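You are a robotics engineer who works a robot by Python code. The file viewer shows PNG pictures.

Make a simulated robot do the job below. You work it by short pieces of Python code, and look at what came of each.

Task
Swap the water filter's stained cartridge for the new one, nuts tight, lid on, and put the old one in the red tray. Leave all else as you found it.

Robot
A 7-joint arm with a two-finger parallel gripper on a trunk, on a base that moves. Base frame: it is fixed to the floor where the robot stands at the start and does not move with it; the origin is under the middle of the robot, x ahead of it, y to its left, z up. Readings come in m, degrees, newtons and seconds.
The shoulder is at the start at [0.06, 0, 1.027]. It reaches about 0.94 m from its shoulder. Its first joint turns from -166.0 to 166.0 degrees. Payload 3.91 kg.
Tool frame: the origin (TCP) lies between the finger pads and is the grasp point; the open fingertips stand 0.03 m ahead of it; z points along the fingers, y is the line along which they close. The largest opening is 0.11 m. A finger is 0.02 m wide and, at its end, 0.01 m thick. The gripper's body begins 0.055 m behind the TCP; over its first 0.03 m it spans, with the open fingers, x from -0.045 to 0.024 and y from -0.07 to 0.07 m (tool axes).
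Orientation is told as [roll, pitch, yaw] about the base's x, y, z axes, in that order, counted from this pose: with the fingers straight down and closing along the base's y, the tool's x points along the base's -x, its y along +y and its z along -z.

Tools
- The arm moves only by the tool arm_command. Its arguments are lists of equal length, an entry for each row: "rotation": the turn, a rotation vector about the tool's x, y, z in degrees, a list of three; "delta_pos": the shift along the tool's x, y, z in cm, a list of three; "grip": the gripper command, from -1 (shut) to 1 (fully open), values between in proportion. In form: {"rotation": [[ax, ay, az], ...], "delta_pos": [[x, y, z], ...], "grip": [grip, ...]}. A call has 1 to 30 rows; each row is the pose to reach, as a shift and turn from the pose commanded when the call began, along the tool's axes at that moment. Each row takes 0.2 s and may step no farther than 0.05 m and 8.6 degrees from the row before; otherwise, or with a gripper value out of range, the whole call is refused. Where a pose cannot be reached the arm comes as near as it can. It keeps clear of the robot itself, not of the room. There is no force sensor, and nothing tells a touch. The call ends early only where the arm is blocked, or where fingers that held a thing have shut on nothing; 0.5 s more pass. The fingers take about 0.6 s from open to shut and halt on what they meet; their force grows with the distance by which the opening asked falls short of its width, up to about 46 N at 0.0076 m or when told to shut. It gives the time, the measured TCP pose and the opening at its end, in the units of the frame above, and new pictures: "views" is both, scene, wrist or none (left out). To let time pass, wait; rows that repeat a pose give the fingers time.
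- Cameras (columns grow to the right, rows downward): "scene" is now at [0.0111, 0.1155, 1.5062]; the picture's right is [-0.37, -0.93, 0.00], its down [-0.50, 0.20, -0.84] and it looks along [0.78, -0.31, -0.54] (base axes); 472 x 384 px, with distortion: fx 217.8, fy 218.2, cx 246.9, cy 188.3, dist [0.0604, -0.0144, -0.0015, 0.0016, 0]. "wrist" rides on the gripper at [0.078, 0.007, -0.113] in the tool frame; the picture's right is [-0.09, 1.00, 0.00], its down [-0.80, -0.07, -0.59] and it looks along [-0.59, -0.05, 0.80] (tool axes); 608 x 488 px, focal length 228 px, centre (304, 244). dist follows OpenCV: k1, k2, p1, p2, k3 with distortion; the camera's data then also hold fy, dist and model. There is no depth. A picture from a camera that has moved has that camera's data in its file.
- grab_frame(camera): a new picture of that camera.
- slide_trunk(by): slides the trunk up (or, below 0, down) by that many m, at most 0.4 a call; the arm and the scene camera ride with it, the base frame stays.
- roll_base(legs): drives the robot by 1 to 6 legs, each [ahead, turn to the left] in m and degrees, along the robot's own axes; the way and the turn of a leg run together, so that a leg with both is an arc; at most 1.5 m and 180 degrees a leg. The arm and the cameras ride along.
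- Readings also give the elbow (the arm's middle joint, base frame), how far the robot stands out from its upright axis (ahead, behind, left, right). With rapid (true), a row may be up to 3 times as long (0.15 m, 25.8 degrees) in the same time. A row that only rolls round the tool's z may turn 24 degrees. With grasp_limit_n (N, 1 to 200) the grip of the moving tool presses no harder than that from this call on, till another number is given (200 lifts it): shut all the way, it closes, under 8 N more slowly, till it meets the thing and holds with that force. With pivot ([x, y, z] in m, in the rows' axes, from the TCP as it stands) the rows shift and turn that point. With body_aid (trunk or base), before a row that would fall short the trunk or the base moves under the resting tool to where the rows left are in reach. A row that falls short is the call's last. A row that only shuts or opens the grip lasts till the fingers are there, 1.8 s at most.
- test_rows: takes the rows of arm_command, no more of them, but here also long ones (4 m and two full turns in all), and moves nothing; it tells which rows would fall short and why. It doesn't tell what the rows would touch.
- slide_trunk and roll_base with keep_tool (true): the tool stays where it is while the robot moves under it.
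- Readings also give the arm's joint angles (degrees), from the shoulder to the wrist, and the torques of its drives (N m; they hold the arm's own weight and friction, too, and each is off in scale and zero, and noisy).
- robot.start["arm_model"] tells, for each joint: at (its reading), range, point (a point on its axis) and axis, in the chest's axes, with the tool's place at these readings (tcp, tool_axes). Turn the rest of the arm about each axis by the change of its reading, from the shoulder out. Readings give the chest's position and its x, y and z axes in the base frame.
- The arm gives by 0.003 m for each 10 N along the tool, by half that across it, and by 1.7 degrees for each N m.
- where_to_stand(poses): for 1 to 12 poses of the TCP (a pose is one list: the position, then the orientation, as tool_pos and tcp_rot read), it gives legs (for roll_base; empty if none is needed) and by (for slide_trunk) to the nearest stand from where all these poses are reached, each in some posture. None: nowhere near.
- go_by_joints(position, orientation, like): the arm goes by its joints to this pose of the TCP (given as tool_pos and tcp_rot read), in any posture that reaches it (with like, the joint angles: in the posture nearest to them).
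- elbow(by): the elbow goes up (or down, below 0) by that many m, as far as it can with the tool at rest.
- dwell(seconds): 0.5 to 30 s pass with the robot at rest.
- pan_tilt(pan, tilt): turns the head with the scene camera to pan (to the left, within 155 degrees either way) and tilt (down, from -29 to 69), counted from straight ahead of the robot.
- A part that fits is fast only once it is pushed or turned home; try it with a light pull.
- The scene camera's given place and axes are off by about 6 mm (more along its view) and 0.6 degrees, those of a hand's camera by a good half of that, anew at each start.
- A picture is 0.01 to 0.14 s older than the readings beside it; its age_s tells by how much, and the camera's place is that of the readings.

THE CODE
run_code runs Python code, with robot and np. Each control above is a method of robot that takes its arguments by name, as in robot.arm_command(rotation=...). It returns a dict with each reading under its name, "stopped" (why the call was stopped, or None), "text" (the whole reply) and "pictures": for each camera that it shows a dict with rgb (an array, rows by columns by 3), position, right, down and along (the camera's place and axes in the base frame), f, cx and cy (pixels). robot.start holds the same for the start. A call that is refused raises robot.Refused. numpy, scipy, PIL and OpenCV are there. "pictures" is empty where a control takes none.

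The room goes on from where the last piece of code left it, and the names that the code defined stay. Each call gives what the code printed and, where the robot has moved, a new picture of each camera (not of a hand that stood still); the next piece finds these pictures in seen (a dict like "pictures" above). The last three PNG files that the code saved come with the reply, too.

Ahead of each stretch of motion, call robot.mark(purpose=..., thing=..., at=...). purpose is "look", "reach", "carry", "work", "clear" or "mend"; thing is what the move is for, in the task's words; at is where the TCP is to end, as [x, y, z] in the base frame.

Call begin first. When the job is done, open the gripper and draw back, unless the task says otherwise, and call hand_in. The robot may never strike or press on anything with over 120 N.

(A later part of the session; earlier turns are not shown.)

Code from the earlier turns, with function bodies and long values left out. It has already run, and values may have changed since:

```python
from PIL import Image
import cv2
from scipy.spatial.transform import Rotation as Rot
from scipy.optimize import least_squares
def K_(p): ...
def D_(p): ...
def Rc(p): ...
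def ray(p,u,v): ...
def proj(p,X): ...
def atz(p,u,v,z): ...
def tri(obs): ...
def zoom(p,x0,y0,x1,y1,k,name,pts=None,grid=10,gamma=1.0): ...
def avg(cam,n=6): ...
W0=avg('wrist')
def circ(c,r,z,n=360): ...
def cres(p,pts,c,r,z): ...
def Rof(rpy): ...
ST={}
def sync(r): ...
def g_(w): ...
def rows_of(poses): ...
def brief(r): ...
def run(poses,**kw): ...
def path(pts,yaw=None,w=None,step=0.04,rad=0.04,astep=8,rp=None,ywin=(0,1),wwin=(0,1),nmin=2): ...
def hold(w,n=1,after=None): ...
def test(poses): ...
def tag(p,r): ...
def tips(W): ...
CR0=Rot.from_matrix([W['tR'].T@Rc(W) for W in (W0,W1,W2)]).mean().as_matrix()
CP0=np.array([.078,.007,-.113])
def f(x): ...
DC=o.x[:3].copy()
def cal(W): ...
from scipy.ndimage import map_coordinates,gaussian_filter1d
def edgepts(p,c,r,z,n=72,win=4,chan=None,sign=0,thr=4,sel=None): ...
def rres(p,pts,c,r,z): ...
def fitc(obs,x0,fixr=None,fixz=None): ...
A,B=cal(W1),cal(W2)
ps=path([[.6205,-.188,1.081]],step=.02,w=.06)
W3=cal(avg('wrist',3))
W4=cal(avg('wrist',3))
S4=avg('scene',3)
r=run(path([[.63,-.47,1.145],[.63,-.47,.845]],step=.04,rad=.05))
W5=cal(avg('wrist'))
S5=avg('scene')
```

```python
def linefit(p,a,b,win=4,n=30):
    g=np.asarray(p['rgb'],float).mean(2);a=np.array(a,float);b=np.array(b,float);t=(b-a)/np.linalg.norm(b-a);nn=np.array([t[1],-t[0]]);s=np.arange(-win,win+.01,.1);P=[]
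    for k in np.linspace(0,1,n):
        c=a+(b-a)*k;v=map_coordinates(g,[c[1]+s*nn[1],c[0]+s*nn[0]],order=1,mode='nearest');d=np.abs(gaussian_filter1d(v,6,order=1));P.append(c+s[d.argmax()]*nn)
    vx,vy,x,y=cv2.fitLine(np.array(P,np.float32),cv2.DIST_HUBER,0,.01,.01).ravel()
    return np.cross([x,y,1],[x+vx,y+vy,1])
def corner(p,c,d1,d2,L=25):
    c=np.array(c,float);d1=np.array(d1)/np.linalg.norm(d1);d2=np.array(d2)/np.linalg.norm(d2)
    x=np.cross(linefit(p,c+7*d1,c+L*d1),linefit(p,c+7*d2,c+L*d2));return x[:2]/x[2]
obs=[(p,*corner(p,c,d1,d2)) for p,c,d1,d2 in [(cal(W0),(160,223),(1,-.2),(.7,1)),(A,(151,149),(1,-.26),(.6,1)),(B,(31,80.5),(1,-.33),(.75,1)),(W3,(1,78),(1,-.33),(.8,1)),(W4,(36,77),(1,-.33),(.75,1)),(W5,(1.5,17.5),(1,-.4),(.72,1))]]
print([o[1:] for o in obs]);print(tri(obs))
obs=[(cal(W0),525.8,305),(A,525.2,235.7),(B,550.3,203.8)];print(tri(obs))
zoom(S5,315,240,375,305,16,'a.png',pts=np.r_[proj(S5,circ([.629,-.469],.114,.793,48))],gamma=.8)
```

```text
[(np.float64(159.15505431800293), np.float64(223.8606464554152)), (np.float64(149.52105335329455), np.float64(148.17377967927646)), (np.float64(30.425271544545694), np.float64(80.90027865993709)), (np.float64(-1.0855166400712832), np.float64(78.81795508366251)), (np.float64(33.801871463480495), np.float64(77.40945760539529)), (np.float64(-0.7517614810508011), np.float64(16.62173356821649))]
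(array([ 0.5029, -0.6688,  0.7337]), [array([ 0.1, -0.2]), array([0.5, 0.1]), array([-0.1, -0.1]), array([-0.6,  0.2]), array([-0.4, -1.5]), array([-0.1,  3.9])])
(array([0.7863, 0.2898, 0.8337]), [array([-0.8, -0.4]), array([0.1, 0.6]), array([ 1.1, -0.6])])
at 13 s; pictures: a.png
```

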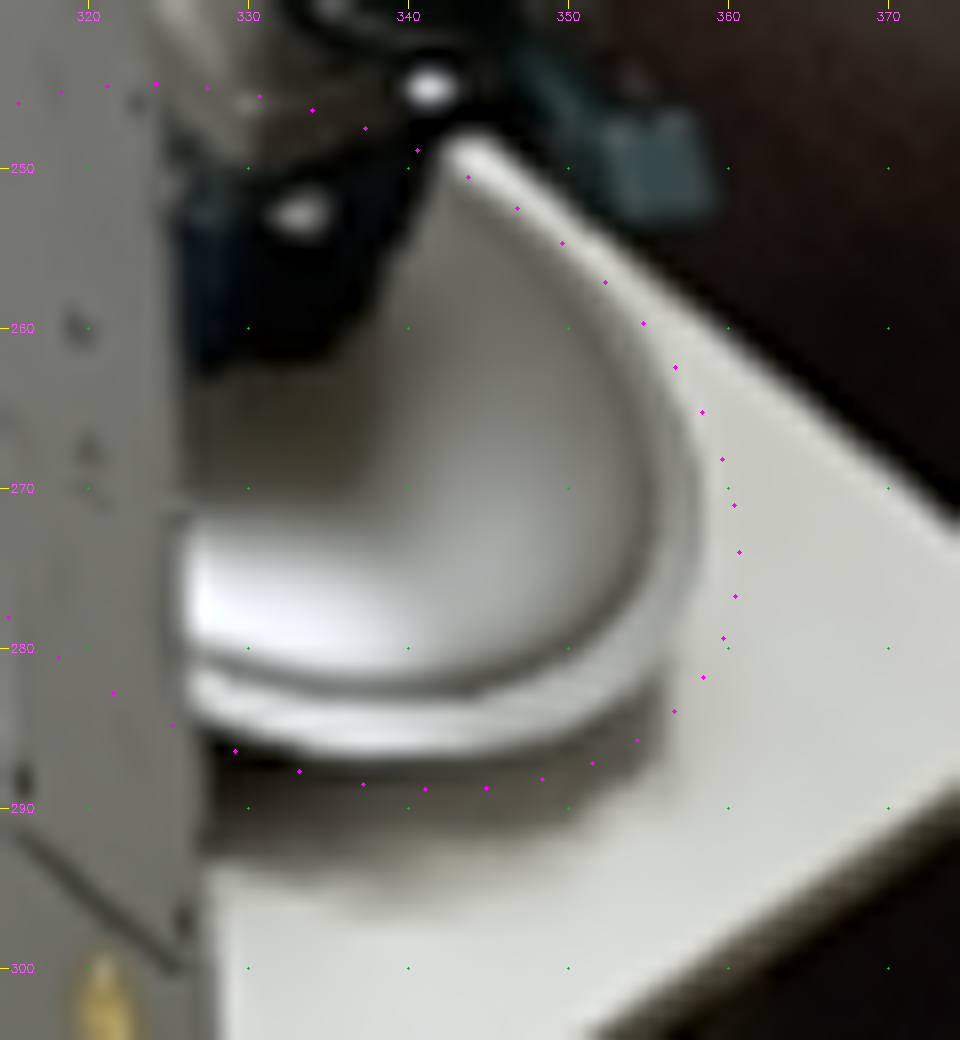

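```python
AM=robot.start['arm_model']
def fk(q):
    T=np.eye(4);pts=[];axs=[]
    for i in range(7):
        a=np.array(AM['axis'][i]);a=a/np.linalg.norm(a);p=np.array(AM['point'][i])
        pts.append(T[:3,:3]@p+T[:3,3]);axs.append(T[:3,:3]@a)
        Ri=Rot.from_rotvec(a*np.radians(q[i]-AM['at'][i])).as_matrix();M=np.eye(4);M[:3,:3]=Ri;M[:3,3]=p-Ri@p;T=T@M
    return T[:3,:3]@AM['tcp']+T[:3,3],np.array(pts),np.array(axs)
def dforce(r,r0):
    t,p,a=fk(r['joint angles']);J=np.cross(a,t+[0,0,-.03]-p);d=np.array(r['joint torques'])-r0['joint torques'];wt=1/np.array([.5,.6,.4,.4,.1,.1,.1])
    return -np.linalg.lstsq(J*wt[:,None],d*wt,rcond=None)[0]
r0=r
r=run(path([[.63,-.47,.812]],step=.012));print(dforce(r,r0))
for z in (.807,.802,.797,.792,.787):
    if dforce(r,r0)[2]>4:break
    r0=r;r=run([(np.array([.63,-.47,z]),ST['rpy'],0)]);print(dforce(r,r0))
```

```text
t 15.0 stop None pos [0.6292, -0.4705, 0.8118] rot [0.2, -0.1, -0.1] w 0.0389 err_mm [-0.8 -0.5 -0.2] 
  q [29.0, 71.4, -36.1, 73.0, 46.7, 50.4, -76.1] tq [0.38, -29.68, -6.01, -5.65, 0.12, -0.03, -0.11] elb [0.5342, -0.1972, 1.2204] chest z 1.129
[ 0.0208 -0.1292 -0.3701]
t 15.7 stop None pos [0.6303, -0.4692, 0.8084] rot [0.2, 0.0, -0.1] w 0.0389 err_mm [0.3 0.8 1.4] 
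  q [29.1, 71.9, -35.9, 72.6, 46.7, 50.2, -75.9] tq [0.68, -29.43, -6.08, -5.8, 0.17, -0.02, -0.1] elb [0.5339, -0.2007, 1.2169] chest z 1.129
[-0.0699  0.0644  0.1597]
t 16.1 stop None pos [0.63, -0.4698, 0.8011] rot [0.2, 0.0, -0.1] w 0.0389 err_mm [ 0.   0.2 -0.9] 
  q [29.3, 72.5, -35.7, 72.2, 46.8, 49.9, -75.9] tq [0.46, -29.68, -6.0, -6.05, 0.1, -0.05, -0.05] elb [0.5361, -0.1992, 1.2175] chest z 1.129
[-0.0272  0.0615 -0.3716]
t 16.6 stop None pos [0.6305, -0.4685, 0.7989] rot [0.2, 0.0, -0.1] w 0.0389 err_mm [0.5 1.5 1.9] 
  q [29.3, 72.8, -35.5, 72.0, 46.9, 49.7, -75.8] tq [0.86, -27.47, -5.63, -5.77, 0.07, 0.17, -0.15] elb [0.5349, -0.2048, 1.2113] chest z 1.1291
[ 0.4981 -0.5797  2.36  ]
t 17.0 stop None pos [0.6306, -0.4687, 0.7989] rot [0.2, -0.1, -0.1] w 0.0389 err_mm [0.6 1.3 6.9] 
  q [29.5, 73.1, -35.4, 71.6, 46.8, 49.8, -75.6] tq [1.72, -20.72, -4.46, -3.95, 0.05, -0.74, 0.02] elb [0.5368, -0.2014, 1.2085] chest z 1.1286
[-0.8181  3.6859 13.0885]
at 17 s; pictures: scene, wrist
```

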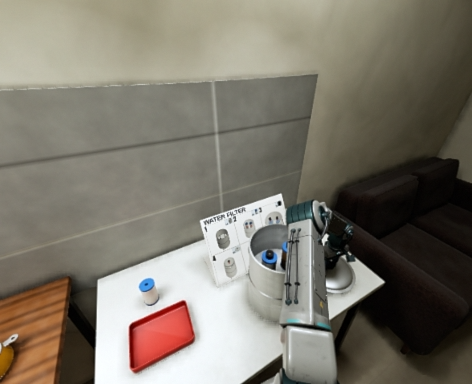

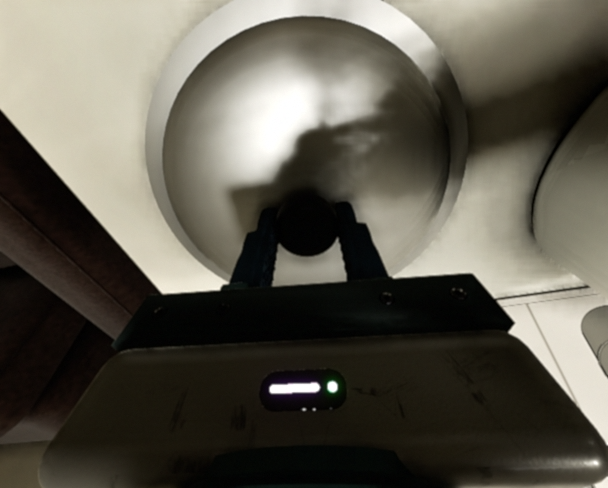

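```python
LID_PARK=np.array([.63,-.47,.798])
print(atz(S5,269,257,.995))
robot.mark(purpose='clear',thing='lid of the water filter',at=[.63,-.47,.86])
r=run([(LID_PARK,ST['rpy'],0),(LID_PARK,ST['rpy'],.06)])
robot.mark(purpose='reach',thing='nut of the stained cartridge',at=[.63,-.23,1.14])
r=run(path([[.63,-.47,1.15],[.63,-.23,1.14]],step=.045,rad=.08))
W6=cal(avg('wrist'));S6=avg('scene')
zoom(W6,200,0,500,290,4,'b.png',grid=20,gamma=.7)
```

```text
[ 0.6181 -0.1435  0.995 ]
t 17.7 stop None pos [0.6307, -0.4695, 0.7978] rot [0.2, -0.1, -0.2] w 0.0596 err_mm [ 0.7  0.5 -0.2] 
  q [29.6, 72.9, -35.4, 71.8, 46.7, 49.7, -75.7] tq [0.35, -28.24, -5.51, -5.17, 0.1, -0.04, -0.09] elb [0.5319, -0.2048, 1.2079] chest z 1.1274
t 21.1 stop None pos [0.6298, -0.2291, 1.1405] rot [0.1, -0.1, -0.2] w 0.0596 err_mm [-0.2  0.9  0.5] 
  q [-14.4, 25.2, -56.7, 102.5, 23.2, 64.9, -49.7] tq [-0.14, -14.55, -3.8, -7.78, 0.1, 0.14, -0.03] elb [0.404, 0.0128, 1.4637] chest z 1.1266
at 21 s; pictures: scene, wrist, b.png
```

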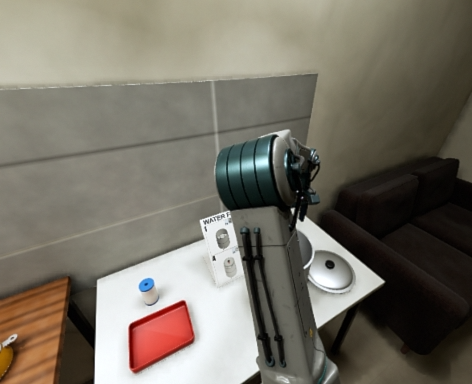

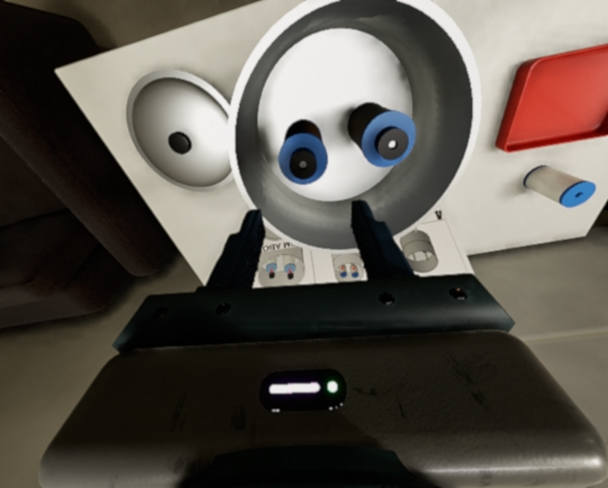

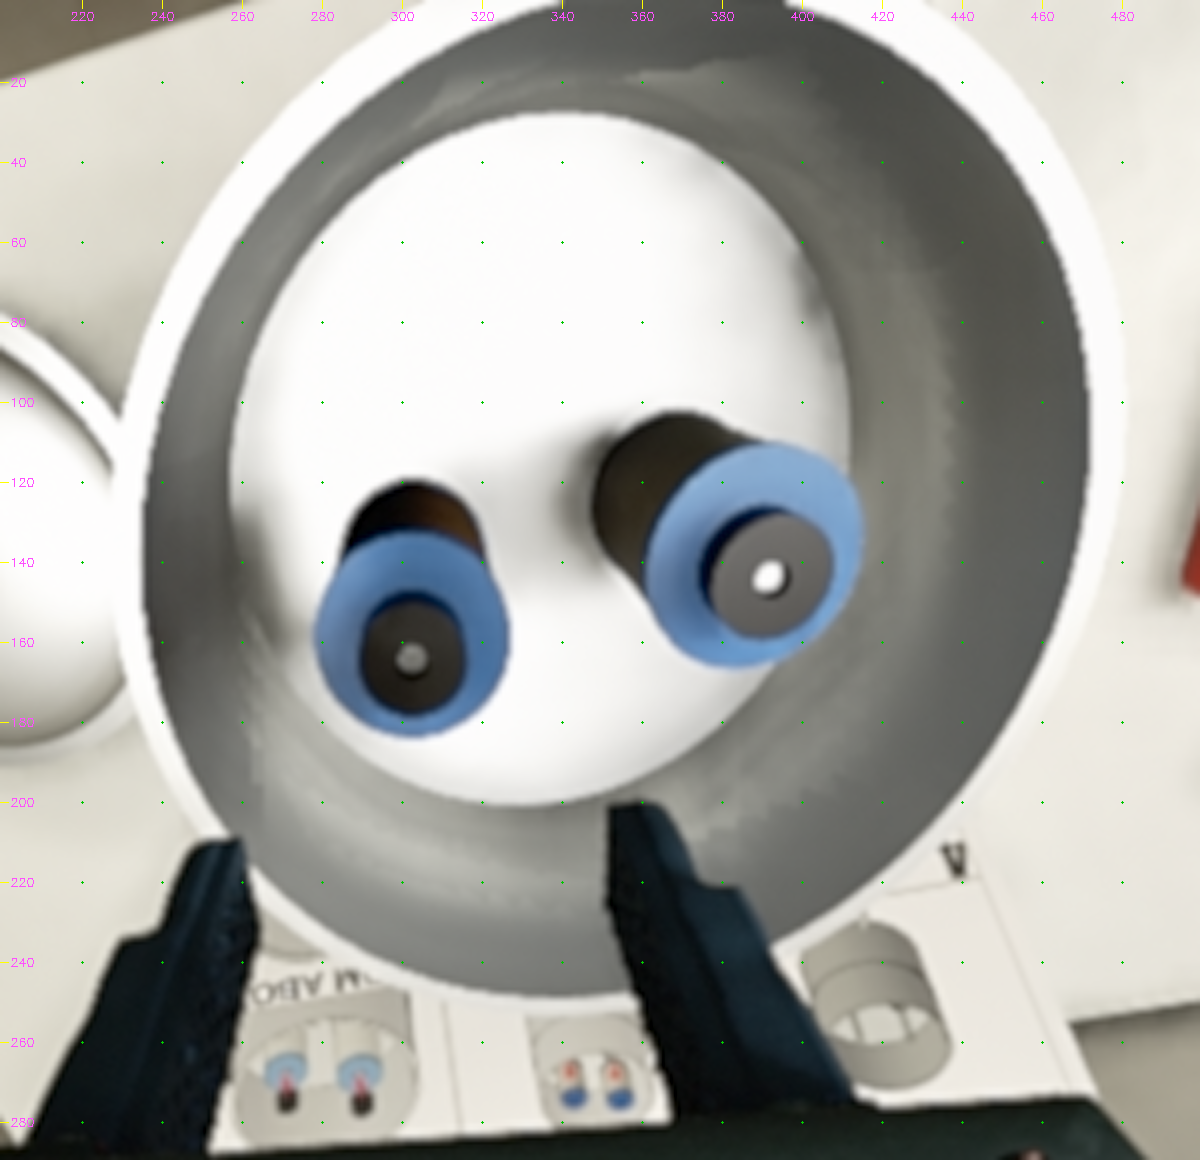

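```python
zoom(W6,270,90,425,195,9,'a.png',grid=10,gamma=.4)
zoom(S5,250,230,295,280,20,'b.png',grid=10,gamma=.5)
print(W6['rgb'][122:131,300:316].mean((0,1)),W6['rgb'][112:135,352:362].mean((0,1)),S5['rgb'][264:267,268:274].mean((0,1)),S5['rgb'][253:260,282:285].mean((0,1)))
blue=lambda im:im[...,2]-im[...,0]
rim=fitc([(W6,[(235,130),(471.7,105),(338,248.7),(260,50),(300,14.5),(440,29),(420,215)])],[.62,-.187,.105,1.026],fixz=1.026)
fl=fitc([(W6,[(256.8,118),(340,27),(412.3,105),(330,201),(280,50)])],[.62,-.187,.105,.9],fixr=rim[2])
for z in (.97,.98,.99,1.0,1.01):
    print(z,atz(W6,302.3,164,z),atz(W6,391.7,143.8,z))
    fitc([(W6,[(278,158),(327,158),(302.5,132),(302.5,184)])],[.62,-.23,.03,z],fixz=z)
    fitc([(W6,[(360.5,143),(415.5,133),(392,110),(384,166.5)])],[.62,-.14,.03,z],fixz=z)
```

```text
[26.1308 19.441  15.4884] [20.0659 16.8022 10.8667] [48.0556 52.8241 54.0278] [46.8175 34.7857 22.881 ]
  fit [ 0.6196 -0.1889] 0.1065 1.026 medres 0.63 7
  fit [ 0.6192 -0.1881] 0.1065 0.8967 medres 0.1 5
0.97 [ 0.6376 -0.233   0.97  ] [ 0.6243 -0.1296  0.97  ]
  fit [ 0.6327 -0.2323] 0.0294 0.97 medres 0.41 4
  fit [ 0.62   -0.1348] 0.0299 0.97 medres 0.24 4
0.98 [ 0.6345 -0.2327  0.98  ] [ 0.6217 -0.133   0.98  ]
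  fit [ 0.6298 -0.232 ] 0.0284 0.98 medres 0.41 4
  fit [ 0.6175 -0.138 ] 0.0289 0.98 medres 0.24 4
0.99 [ 0.6314 -0.2324  0.99  ] [ 0.6191 -0.1365  0.99  ]
  fit [ 0.6268 -0.2317] 0.0273 0.99 medres 0.41 4
  fit [ 0.6151 -0.1413] 0.0278 0.99 medres 0.24 4
1.0 [ 0.6283 -0.2321  1.    ] [ 0.6165 -0.1399  1.    ]
  fit [ 0.6239 -0.2315] 0.0262 1.0 medres 0.41 4
  fit [ 0.6126 -0.1445] 0.0267 1.0 medres 0.24 4
1.01 [ 0.6252 -0.2318  1.01  ] [ 0.6138 -0.1433  1.01  ]
  fit [ 0.621  -0.2312] 0.0252 1.01 medres 0.41 4
  fit [ 0.6101 -0.1477] 0.0256 1.01 medres 0.24 4
at 21 s; pictures: a.png, b.png
```

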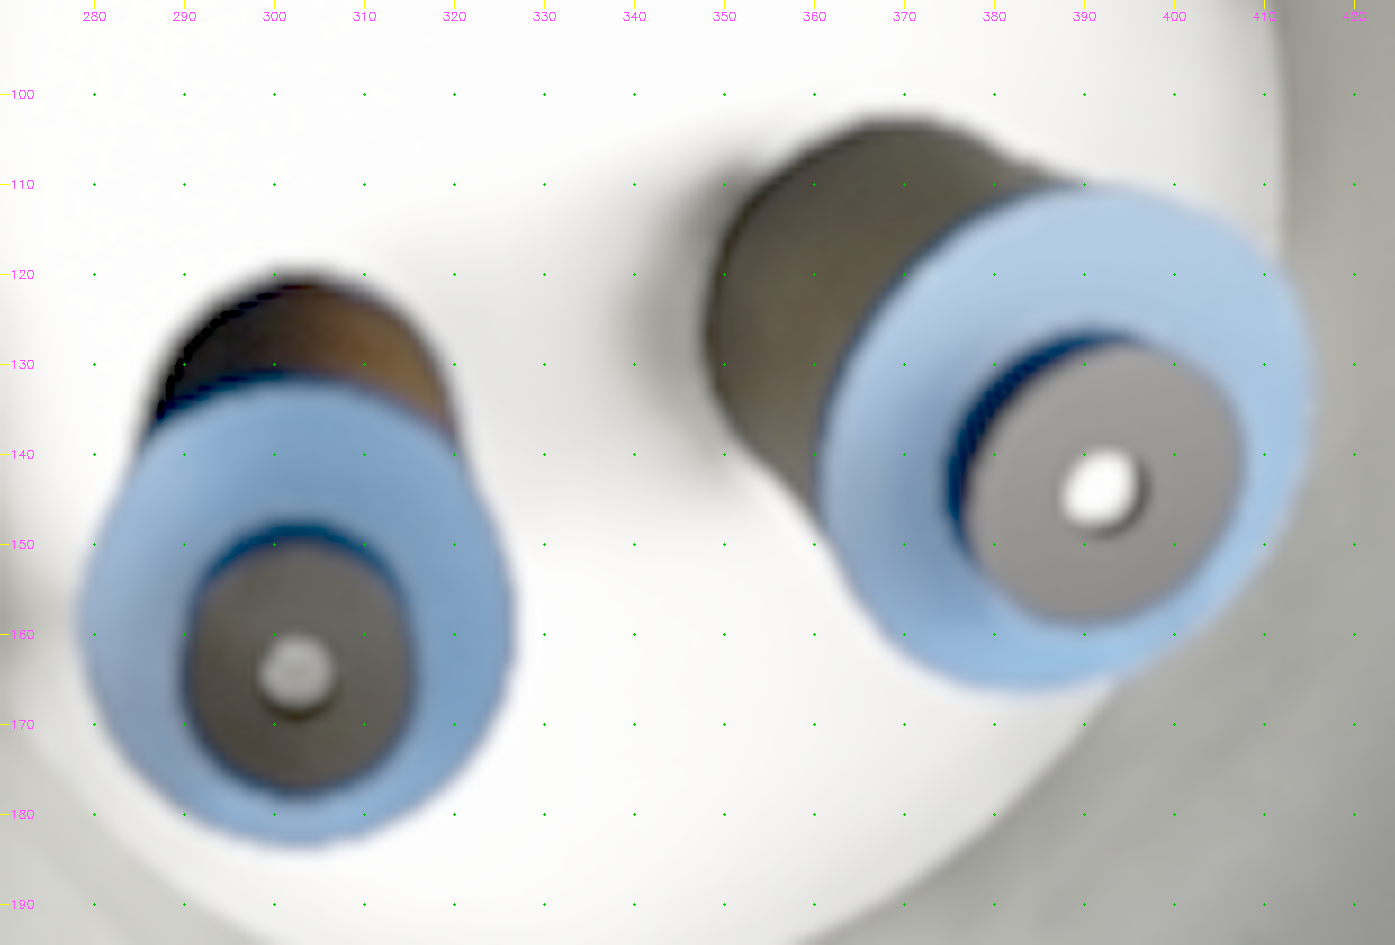

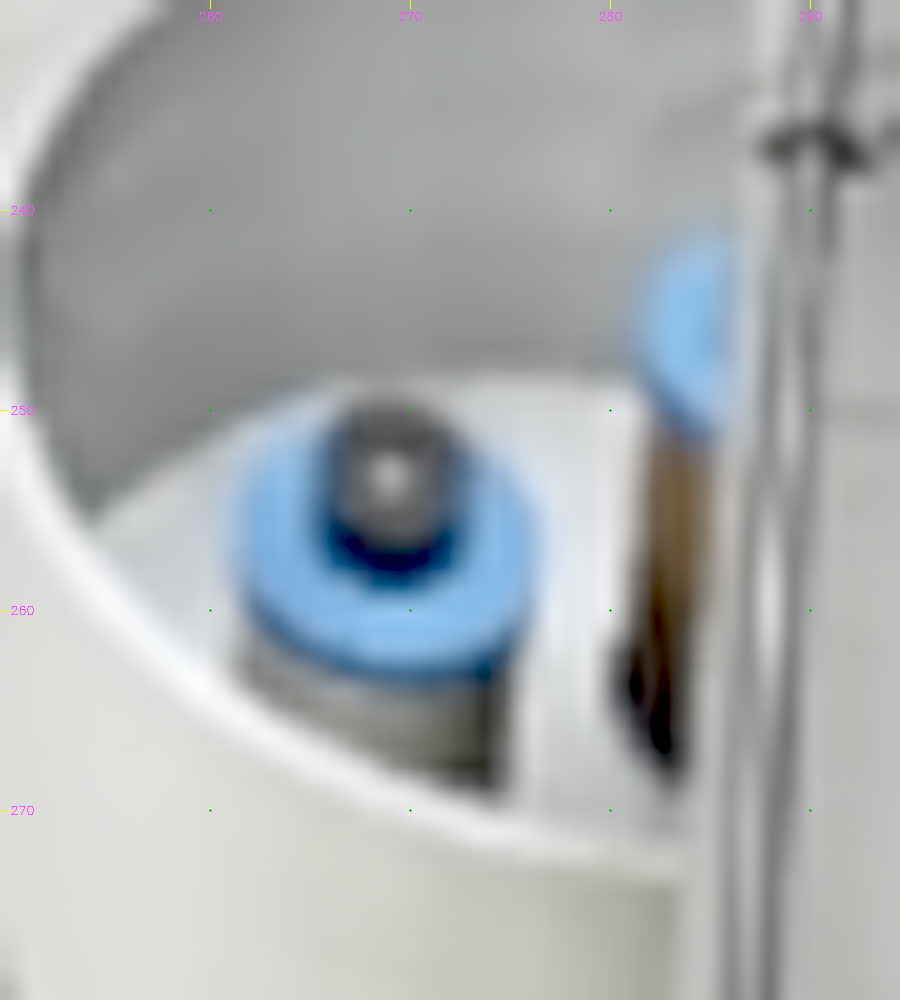

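```python
ST['rpy']=ST['rpy']+[.15,-.07,-.12]
robot.mark(purpose='reach',thing='nut of the stained cartridge',at=[.625,-.232,1.06])
r=run(path([[.625,-.232,1.10]],yaw=-100,rp=[0,0],w=.055,astep=8.4));W7=cal(avg('wrist'));print(W7['tp'])
r=run(path([[.625,-.232,1.06]],yaw=-195,w=.05,astep=8.4));W8=cal(avg('wrist'));print(W8['tp'])
zoom(W7,160,20,460,300,4,'a.png',grid=20,gamma=.6)
zoom(W8,130,50,430,300,4,'b.png',grid=20,gamma=.6)
```

```text
t 24.5 stop None pos [0.6247, -0.2323, 1.101] rot [0.0, -0.1, -100.0] w 0.0567 err_mm [-0.3 -0.3  1. ] 
  q [-23.4, 41.8, -76.6, 106.2, 43.9, 69.0, 32.0] tq [-0.1, -17.18, -6.85, -6.09, -0.03, -0.03, -0.11] elb [0.4739, 0.0682, 1.4047] chest z 1.1278
[ 0.6263 -0.2326  1.1023]
t 27.8 stop None pos [0.6245, -0.2309, 1.0609] rot [0.1, -0.1, 165.0] w 0.0508 err_mm [-0.5  1.1  0.9] 
  q [-25.1, 60.2, -88.1, 109.2, 61.9, 78.9, 114.2] tq [0.29, -18.38, -8.95, -4.52, 0.04, -0.01, -0.14] elb [0.5358, 0.1088, 1.3152] chest z 1.1272
[ 0.6243 -0.2315  1.0609]
at 28 s; pictures: scene, wrist, a.png, b.png
```

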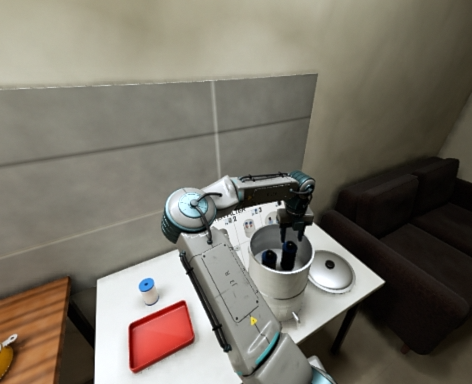

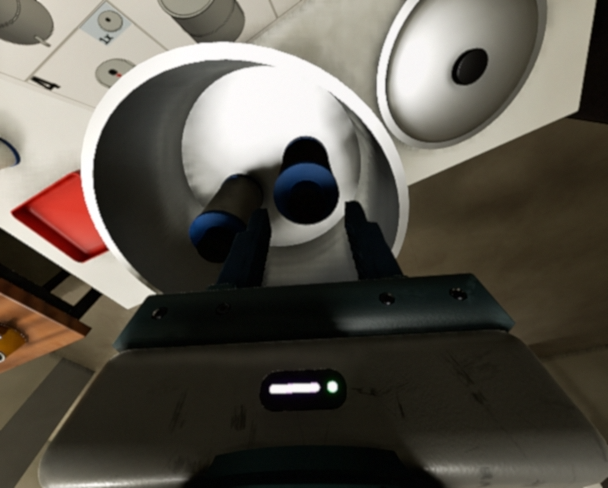

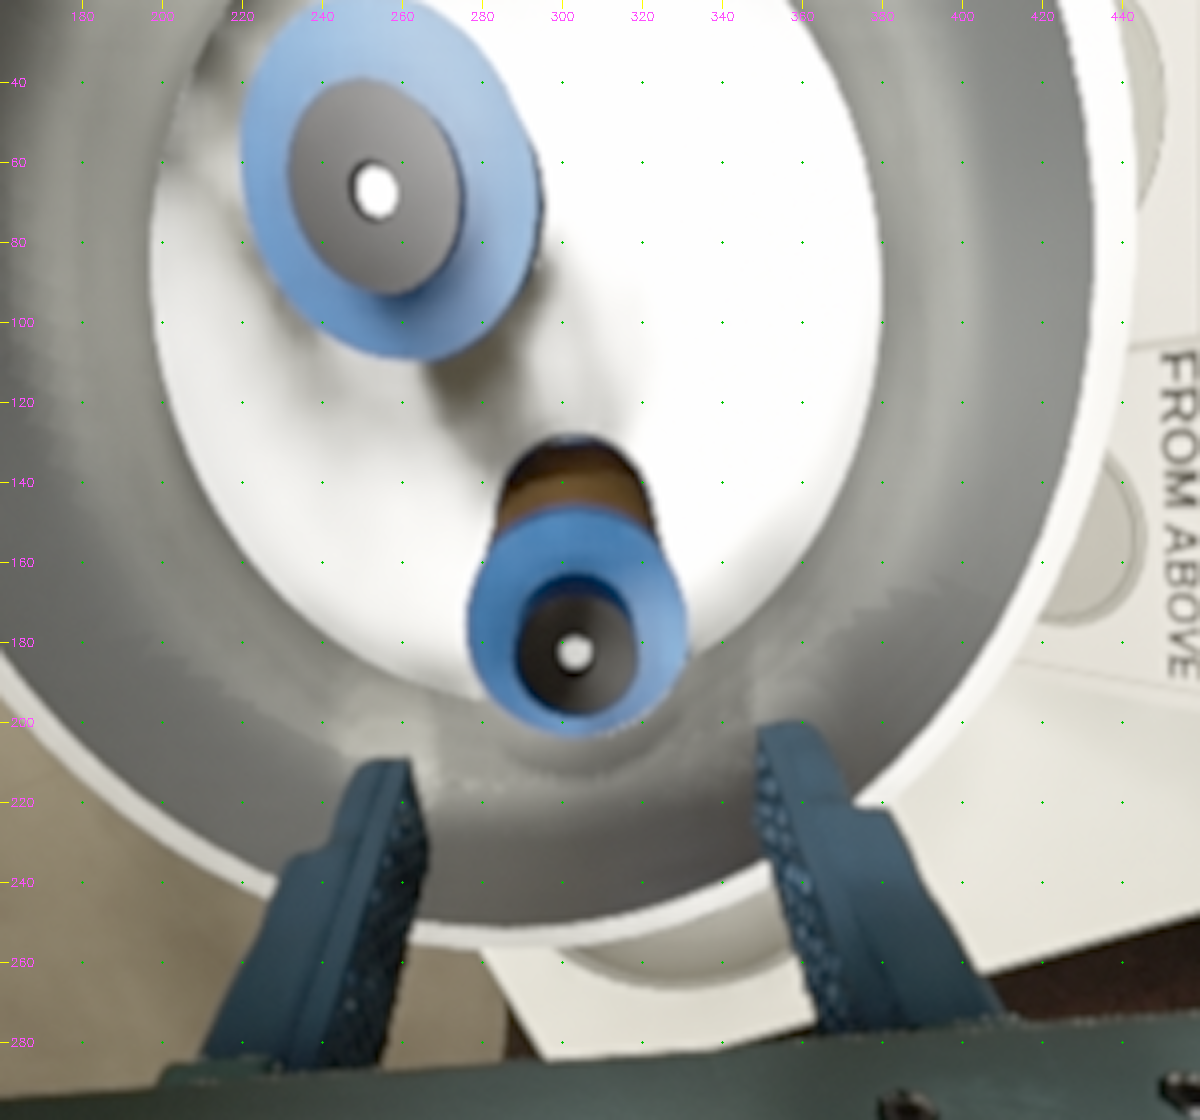

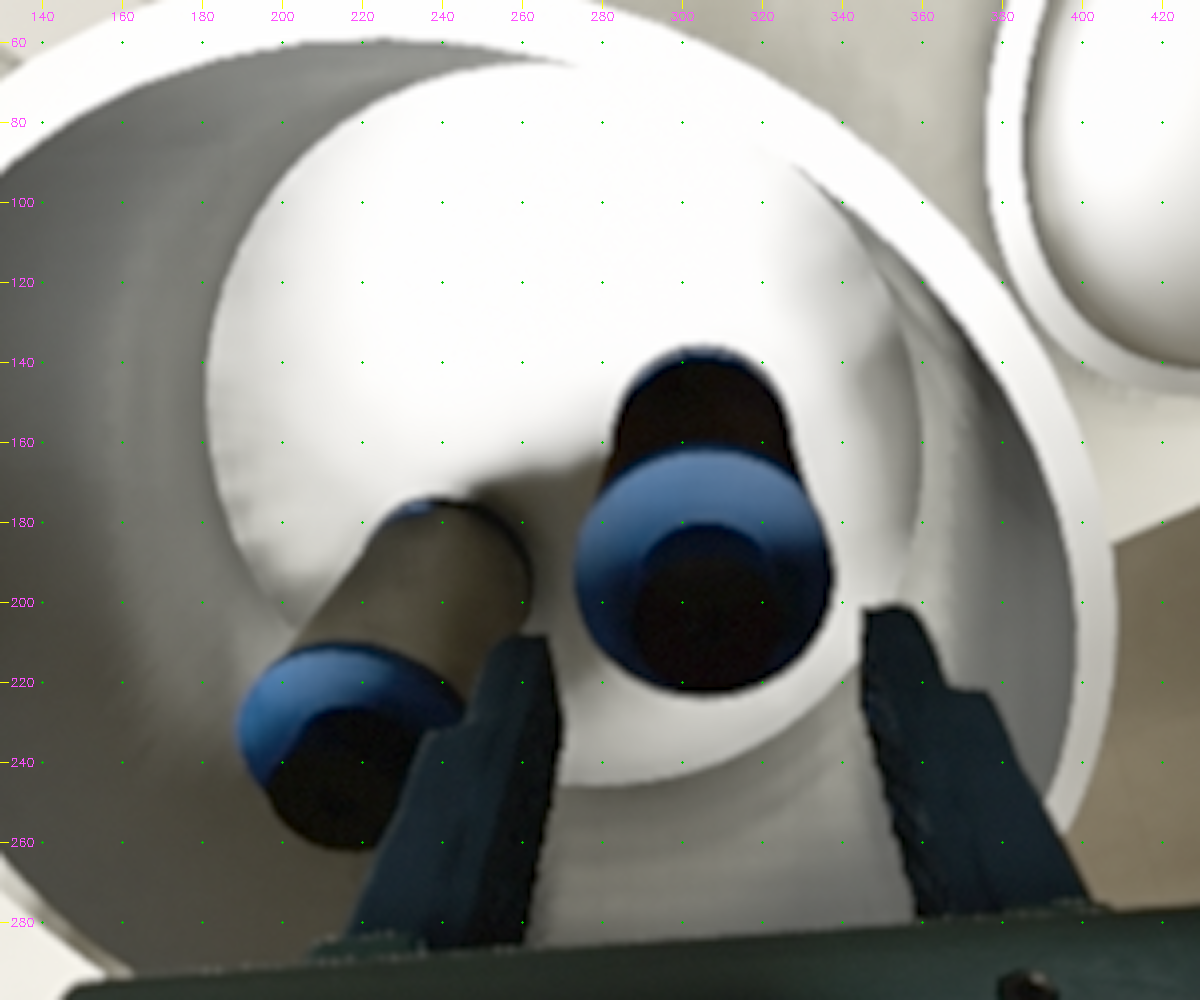

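```python
def cam(W,dc,dr,dp=np.zeros(3),dq=np.zeros(3)):
    q=dict(W);Rt=Rot.from_rotvec(dq).as_matrix()@W['tR'];R=Rt@Rot.from_rotvec(dr).as_matrix()@CR0
    q['position']=W['tp']+dp+Rt@(CP0+dc);q['right'],q['down'],q['along']=R.T;return q
def rres(p,pts,c,r,z):
    pts=np.asarray(pts,float)
    if 'dist' in p: n=cv2.undistortPoints(pts[:,None],K_(p),D_(p))[:,0]
    else: n=(pts-[p['cx'],p['cy']])/p['f']
    d=np.c_[n,np.ones(len(n))]@Rc(p).T;t=(z-p['position'][2])/d[:,2];X=p['position']+d*t[:,None]
    return (np.linalg.norm(X[:,:2]-np.array(c)[:2],axis=1)-r)/t*p['f']
def free(w):
    ul=305.5-w/2*1510;ur=305.5+w/2*1510
    return lambda u,v:(v<272) and (v<195 or ul+11<u<ur-5 or u<ul-22-(v-200)*.6 or u>ur+22+(v-195)*.7)
V=[W6,W7,W8];ws=[.06,.056,.05]
C={'rim':([.6196,-.1885,.1065,1.026],None,1),'floor':([.6192,-.1881,.1065,.897],None,-1),'capA':([.625,-.2317,.0268,.995],blue,-1),'capB':([.6135,-.1435,.027,.995],blue,-1)}
E={}
for k,(x,ch,sg) in C.items():
    for it in range(2):
        E[k]=[edgepts(p,x[:2],x[2],x[3],win=5 if it==0 else 3,chan=ch,sign=sg,sel=free(w)) for p,w in zip(V,ws)]
        print(k,end='');x=fitc(list(zip(V,E[k])),x)
    C[k]=(x,ch,sg)
print(tri([(W6,302.3,164),(W7,303,182.5)]),tri([(W6,391.7,143.8),(W7,253.5,67.3)]))
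zoom(W8,180,125,350,275,7,'a.png',grid=10,gamma=.35,pts=np.concatenate([E[k][2] for k in E]))
zoom(W7,210,10,350,215,6,'b.png',grid=10,gamma=.6,pts=np.concatenate([E[k][1] for k in E]))
Image.fromarray(W7['rgb'].astype(np.uint8)).resize((1216,976),Image.BICUBIC).save('c.png')
```

```text
rim  fit [ 0.6189 -0.188 ] 0.1039 1.0313 medres 0.22 121
rim  fit [ 0.6187 -0.188 ] 0.1037 1.0315 medres 0.28 133
floor  fit [ 0.6187 -0.1883] 0.1047 0.8996 medres 0.32 160
floor  fit [ 0.6187 -0.1883] 0.1046 0.8996 medres 0.3 152
capA  fit [ 0.6245 -0.2317] 0.0263 0.9978 medres 0.48 186
capA  fit [ 0.6246 -0.2318] 0.0263 0.9978 medres 0.47 183
capB  fit [ 0.6129 -0.1447] 0.0265 0.9988 medres 0.34 176
capB  fit [ 0.6129 -0.1447] 0.0265 0.9988 medres 0.35 173
(array([ 0.6244, -0.2316,  1.0123]), [array([ 0.1, -0.1]), array([0.1, 0.1])]) (array([ 0.613 , -0.1445,  1.0134]), [array([-0.1,  0. ]), array([-0. , -0.1])])
at 28 s; pictures: a.png, b.png, c.png
```

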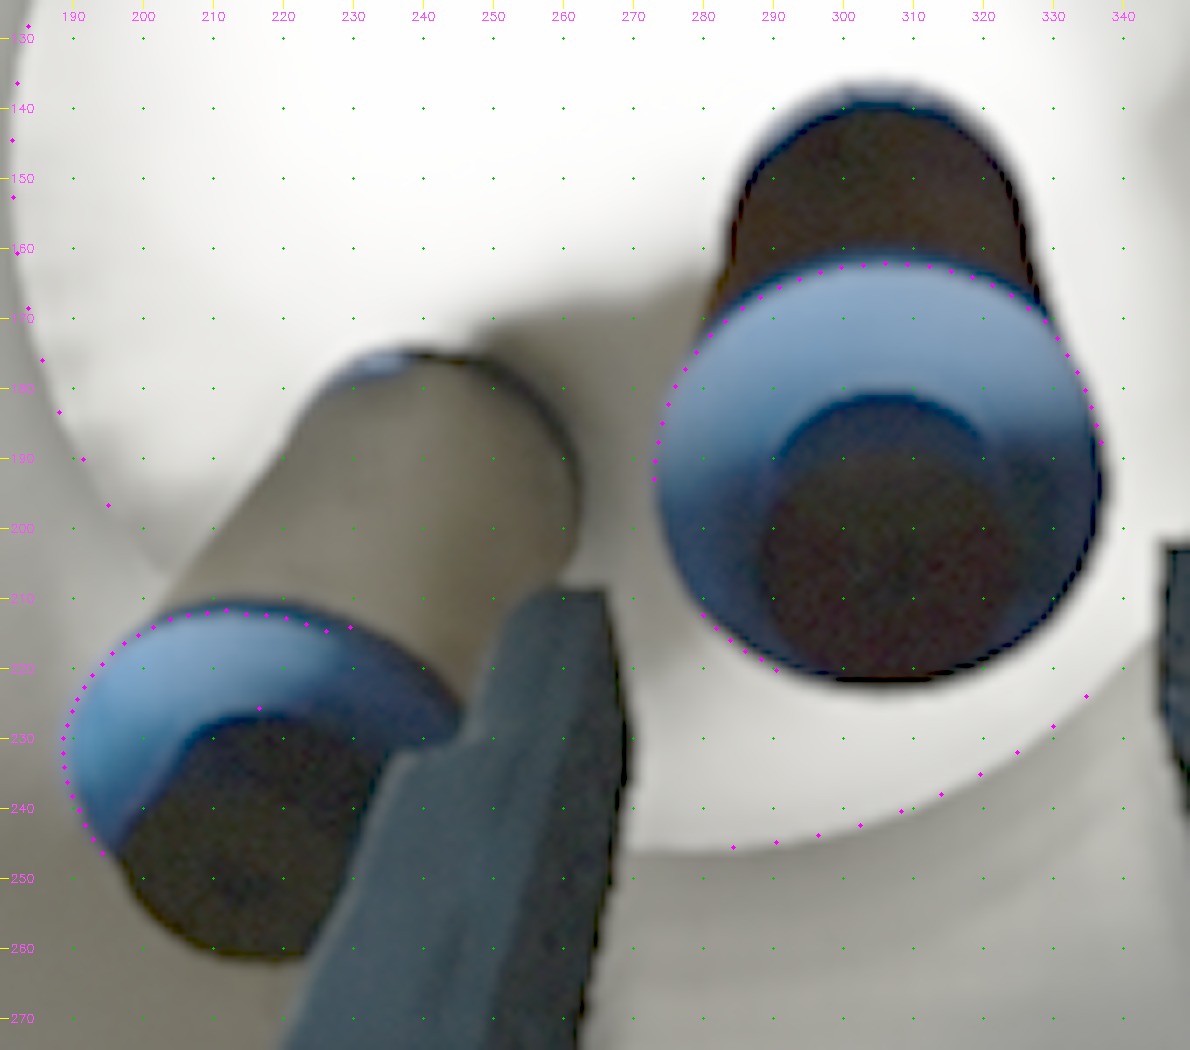

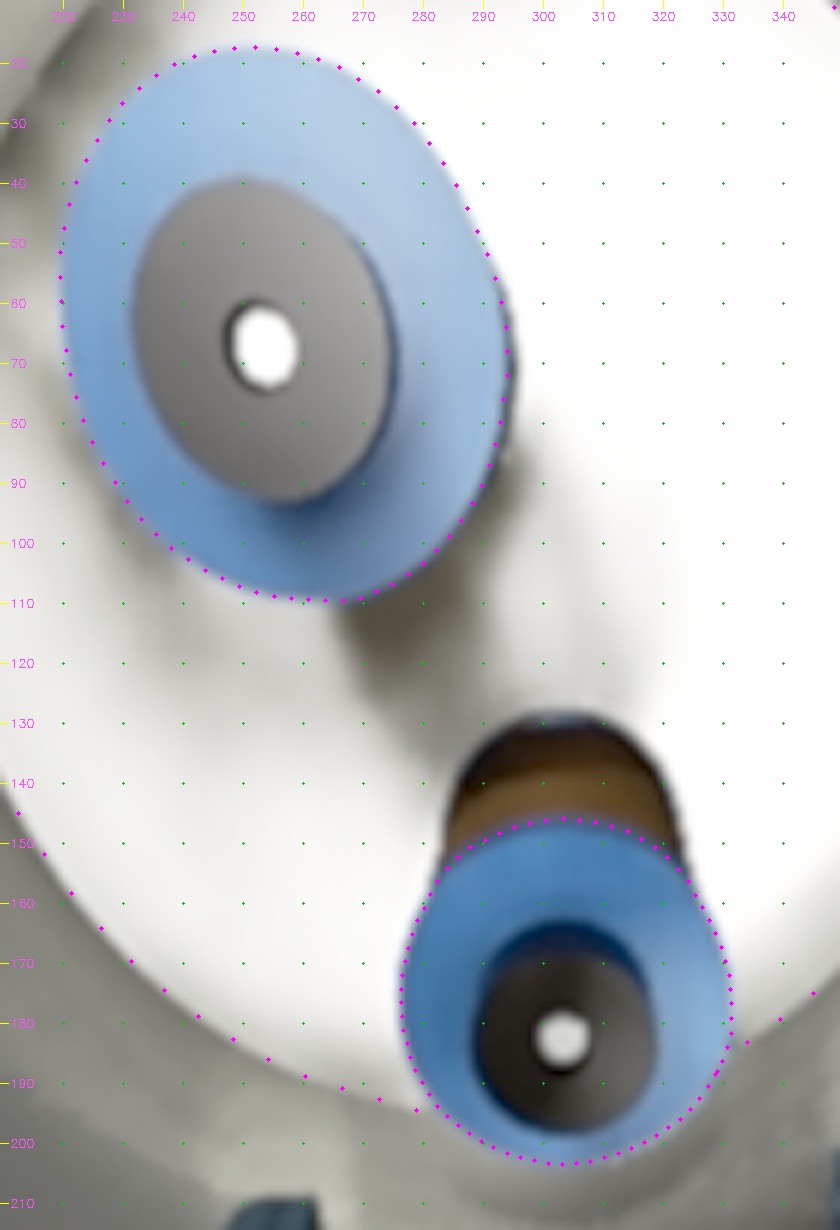

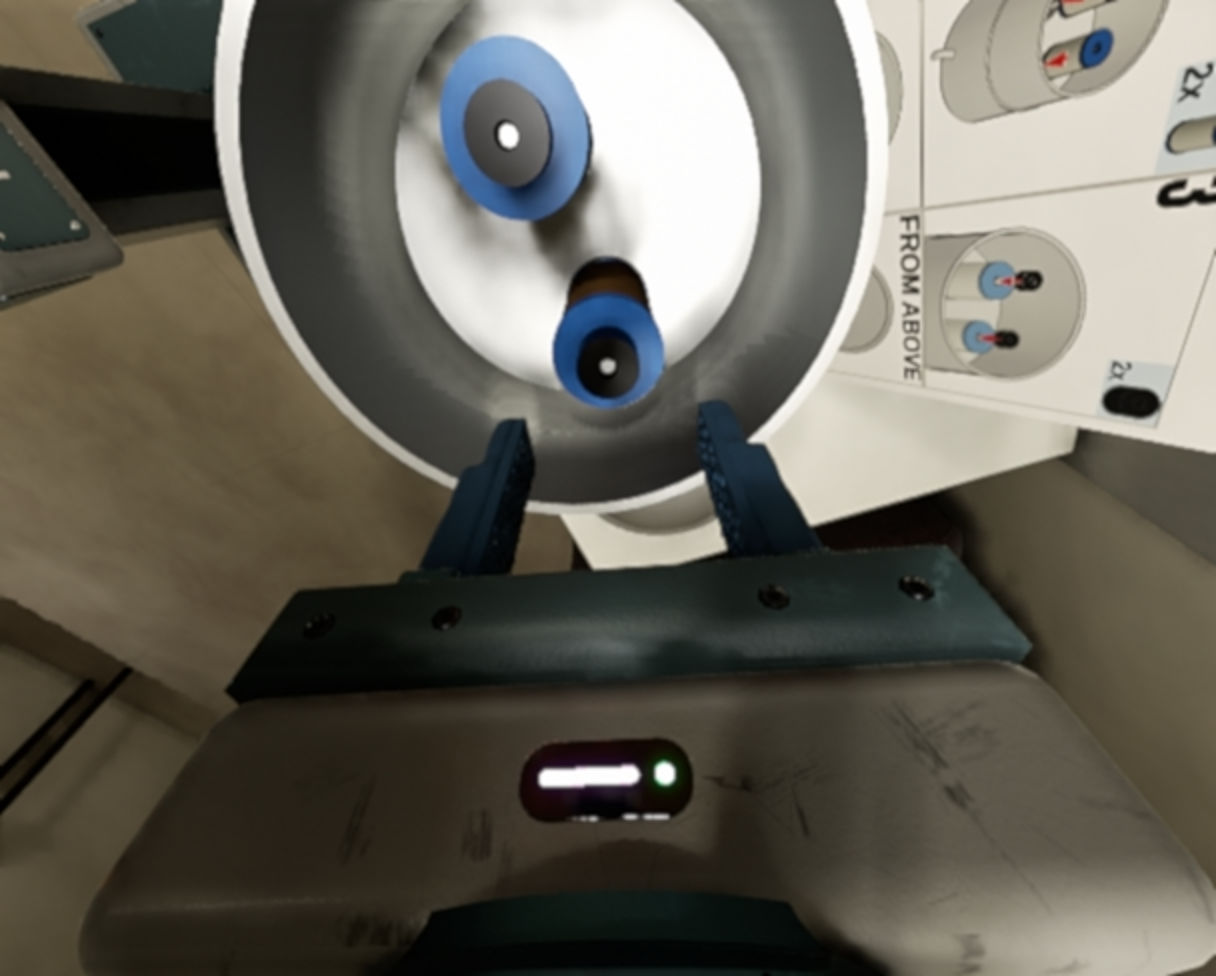

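```python
keys=list(C)
fo=[(.11,[(223.7,212.5),(231,234.5),(390.2,197.3),(387,222)]),(.0695,[(253.2,209.6),(258.5,232),(358.3,200.3),(357.5,224.5)])]
def ba(x):
    dc,dr,hw=x[:3],x[3:6],x[6];cs=x[7:23].reshape(4,4);pn=x[23:41].reshape(3,6);R=[]
    for j,W in enumerate(V):
        p=cam(W,dc,dr,pn[j,:3],pn[j,3:])
        for i,k in enumerate(keys): R.append(np.tanh(rres(p,E[k][j],cs[i,:2],cs[i,2],cs[i,3])/.8)*.8/1.0)
    p=cam(dict(W6,tp=np.zeros(3),tR=np.eye(3)),dc,dr)
    R+=[(proj(p,[[a*hw,b*w/2,.03] for b in (-1,1) for a in (1,-1)])-np.array(o)).ravel()/.7 for w,o in fo]
    R+=[pn[:,:3].ravel()/.0006,pn[:,3:].ravel()/.001,dr/.006]
    return np.concatenate(R)
o=least_squares(ba,np.r_[DC,0,0,0,.009,np.concatenate([C[k][0] for k in keys]),np.zeros(18)],x_scale=.001)
print(o.x[:7],np.degrees(o.x[3:6]));print(o.x[7:23].reshape(4,4));print(o.x[23:].reshape(3,6))
DC2,DR2=o.x[:3].copy(),o.x[3:6].copy();pn=o.x[23:].reshape(3,6)
V2=[cam(W,DC2,DR2,pn[j,:3],pn[j,3:]) for j,W in enumerate(V)]
nA=fitc([(V2[0],[(289.7,165),(316,165),(302.5,178.3),(293,174),(312,174)]),(V2[1],[(288.3,183),(319,183),(303.7,198.3),(303.5,168)]),(V2[2],[(287.5,205),(324.5,205),(306,189),(306,222.5)])],[.6245,-.2317,.0135,1.015])
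nB=fitc([(V2[0],[(408,140),(377,147),(394,128),(390,159)]),(V2[1],[(231.5,62),(274.7,70),(250,39),(256.5,93)]),(V2[2],[(196,246),(217,262),(205,258),(218,236)])],[.613,-.1445,.0135,1.015])
print(tri([(V2[0],302.3,164),(V2[1],303,182.5)]),tri([(V2[0],391.7,143.8),(V2[1],253.5,67.3)]))
zoom(W8,180,125,350,275,7,'a.png',grid=10,gamma=.35,pts=np.concatenate([proj(V2[2],circ(n[:2],n[2],z,24)) for n in (nA,nB) for z in (n[3],.999)]))
```

```text
[-0.0006 -0.0014  0.007   0.0015  0.0045  0.0064  0.0091] [0.0857 0.2551 0.3668]
[[ 0.6188 -0.1877  0.1045  1.0299]
 [ 0.6186 -0.1879  0.106   0.8953]
 [ 0.6242 -0.2319  0.0265  0.9969]
 [ 0.6131 -0.144   0.0267  0.998 ]]
[[ 0.     -0.0002  0.      0.      0.0002  0.0002]
 [-0.0003  0.0002 -0.0007 -0.0002  0.0001 -0.    ]
 [ 0.0002 -0.0001  0.0007  0.0001 -0.0002 -0.0002]]
  fit [ 0.6243 -0.2314] 0.0136 1.0151 medres 0.31 13
  fit [ 0.6132 -0.144 ] 0.0144 1.0136 medres 0.11 12
(array([ 0.6242, -0.2317,  1.0107]), [array([ 0.3, -0.4]), array([0.4, 0.3])]) (array([ 0.6132, -0.144 ,  1.0121]), [array([ 0.2, -0.1]), array([0.3, 0.2])])
at 28 s; pictures: a.png
```

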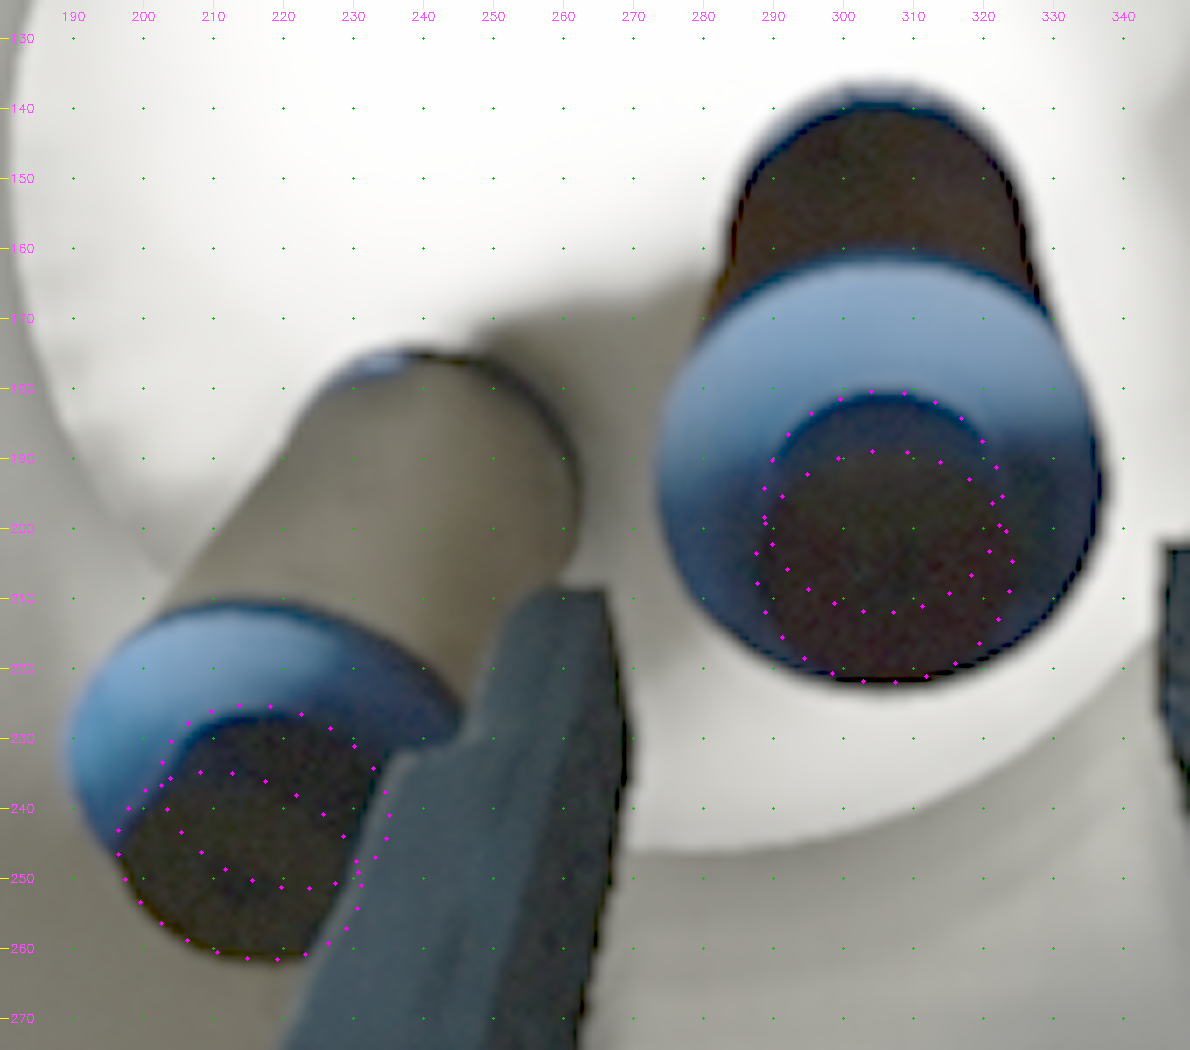

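```python
def wr(n=4): return cam(cal(avg('wrist',n)),DC2,DR2)
ROD=np.array([.6243,-.2317]);RODB=np.array([.6131,-.1442])
ST['p']=ST['p']+[-.0003,.0005,.0009]
robot.mark(purpose='reach',thing='nut of the stained cartridge',at=[*ROD,1.032])
r=run(path([[*ROD,1.032]],yaw=-225,w=.045,step=.012));r_open=r
W9=wr();print(W9['tp'])
r=run(hold(0),grasp_limit_n=40);r_g=r;print(dforce(r,r_open))
robot.mark(purpose='work',thing='nut of the stained cartridge',at=[*ROD,1.033])
r=run(path([[*ROD,1.032]],yaw=-205,astep=8));print(dforce(r,r_open))
W10=wr();print(W10['tp'])
ov=lambda W:np.concatenate([proj(W,circ(ROD,.014,1.015,24)),proj(W,circ(ROD,.0265,.998,24)),proj(W,circ(RODB,.0265,.998,24)),proj(W,circ([.6188,-.1877],.1045,1.030,48))])
zoom(W9,150,100,430,290,4,'a.png',grid=20,gamma=.45,pts=ov(W9))
zoom(W10,150,100,430,290,4,'b.png',grid=20,gamma=.45,pts=ov(W10))
```

```text
t 29.7 stop None pos [0.6237, -0.2316, 1.0303] rot [0.1, -0.1, 135.0] w 0.0446 err_mm [-0.6  0.1 -1.7] 
  q [-24.6, 66.7, -88.8, 110.7, 68.3, 80.8, 140.9] tq [0.59, -19.21, -9.65, -3.41, 0.15, -0.08, -0.07] elb [0.5515, 0.109, 1.2782] chest z 1.1276
[ 0.6263 -0.2328  1.0314]
t 30.5 stop None pos [0.6249, -0.2316, 1.0306] rot [0.1, 0.0, 135.0] w 0.0277 err_mm [ 0.6  0.1 -1.4] 
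  q [-24.7, 66.6, -88.9, 110.7, 68.2, 80.8, 140.9] tq [-1.14, -19.29, -8.65, -3.65, 0.27, 0.48, -0.01] elb [0.5544, 0.1111, 1.2752] chest z 1.1276
[-0.4669 -2.6115  0.5358]
t 31.6 stop None pos [0.625, -0.2314, 1.0306] rot [0.1, 0.0, 155.0] w 0.0277 err_mm [ 0.7  0.3 -1.4] 
  q [-24.6, 64.0, -86.9, 110.8, 66.4, 78.2, 121.9] tq [-0.57, -18.31, -9.59, -3.36, 0.24, 0.0, -0.1] elb [0.5483, 0.1071, 1.2927] chest z 1.1276
[-0.3931 -0.5169  0.6254]
[ 0.6261 -0.2317  1.0318]
at 32 s; pictures: scene, wrist, a.png, b.png
```

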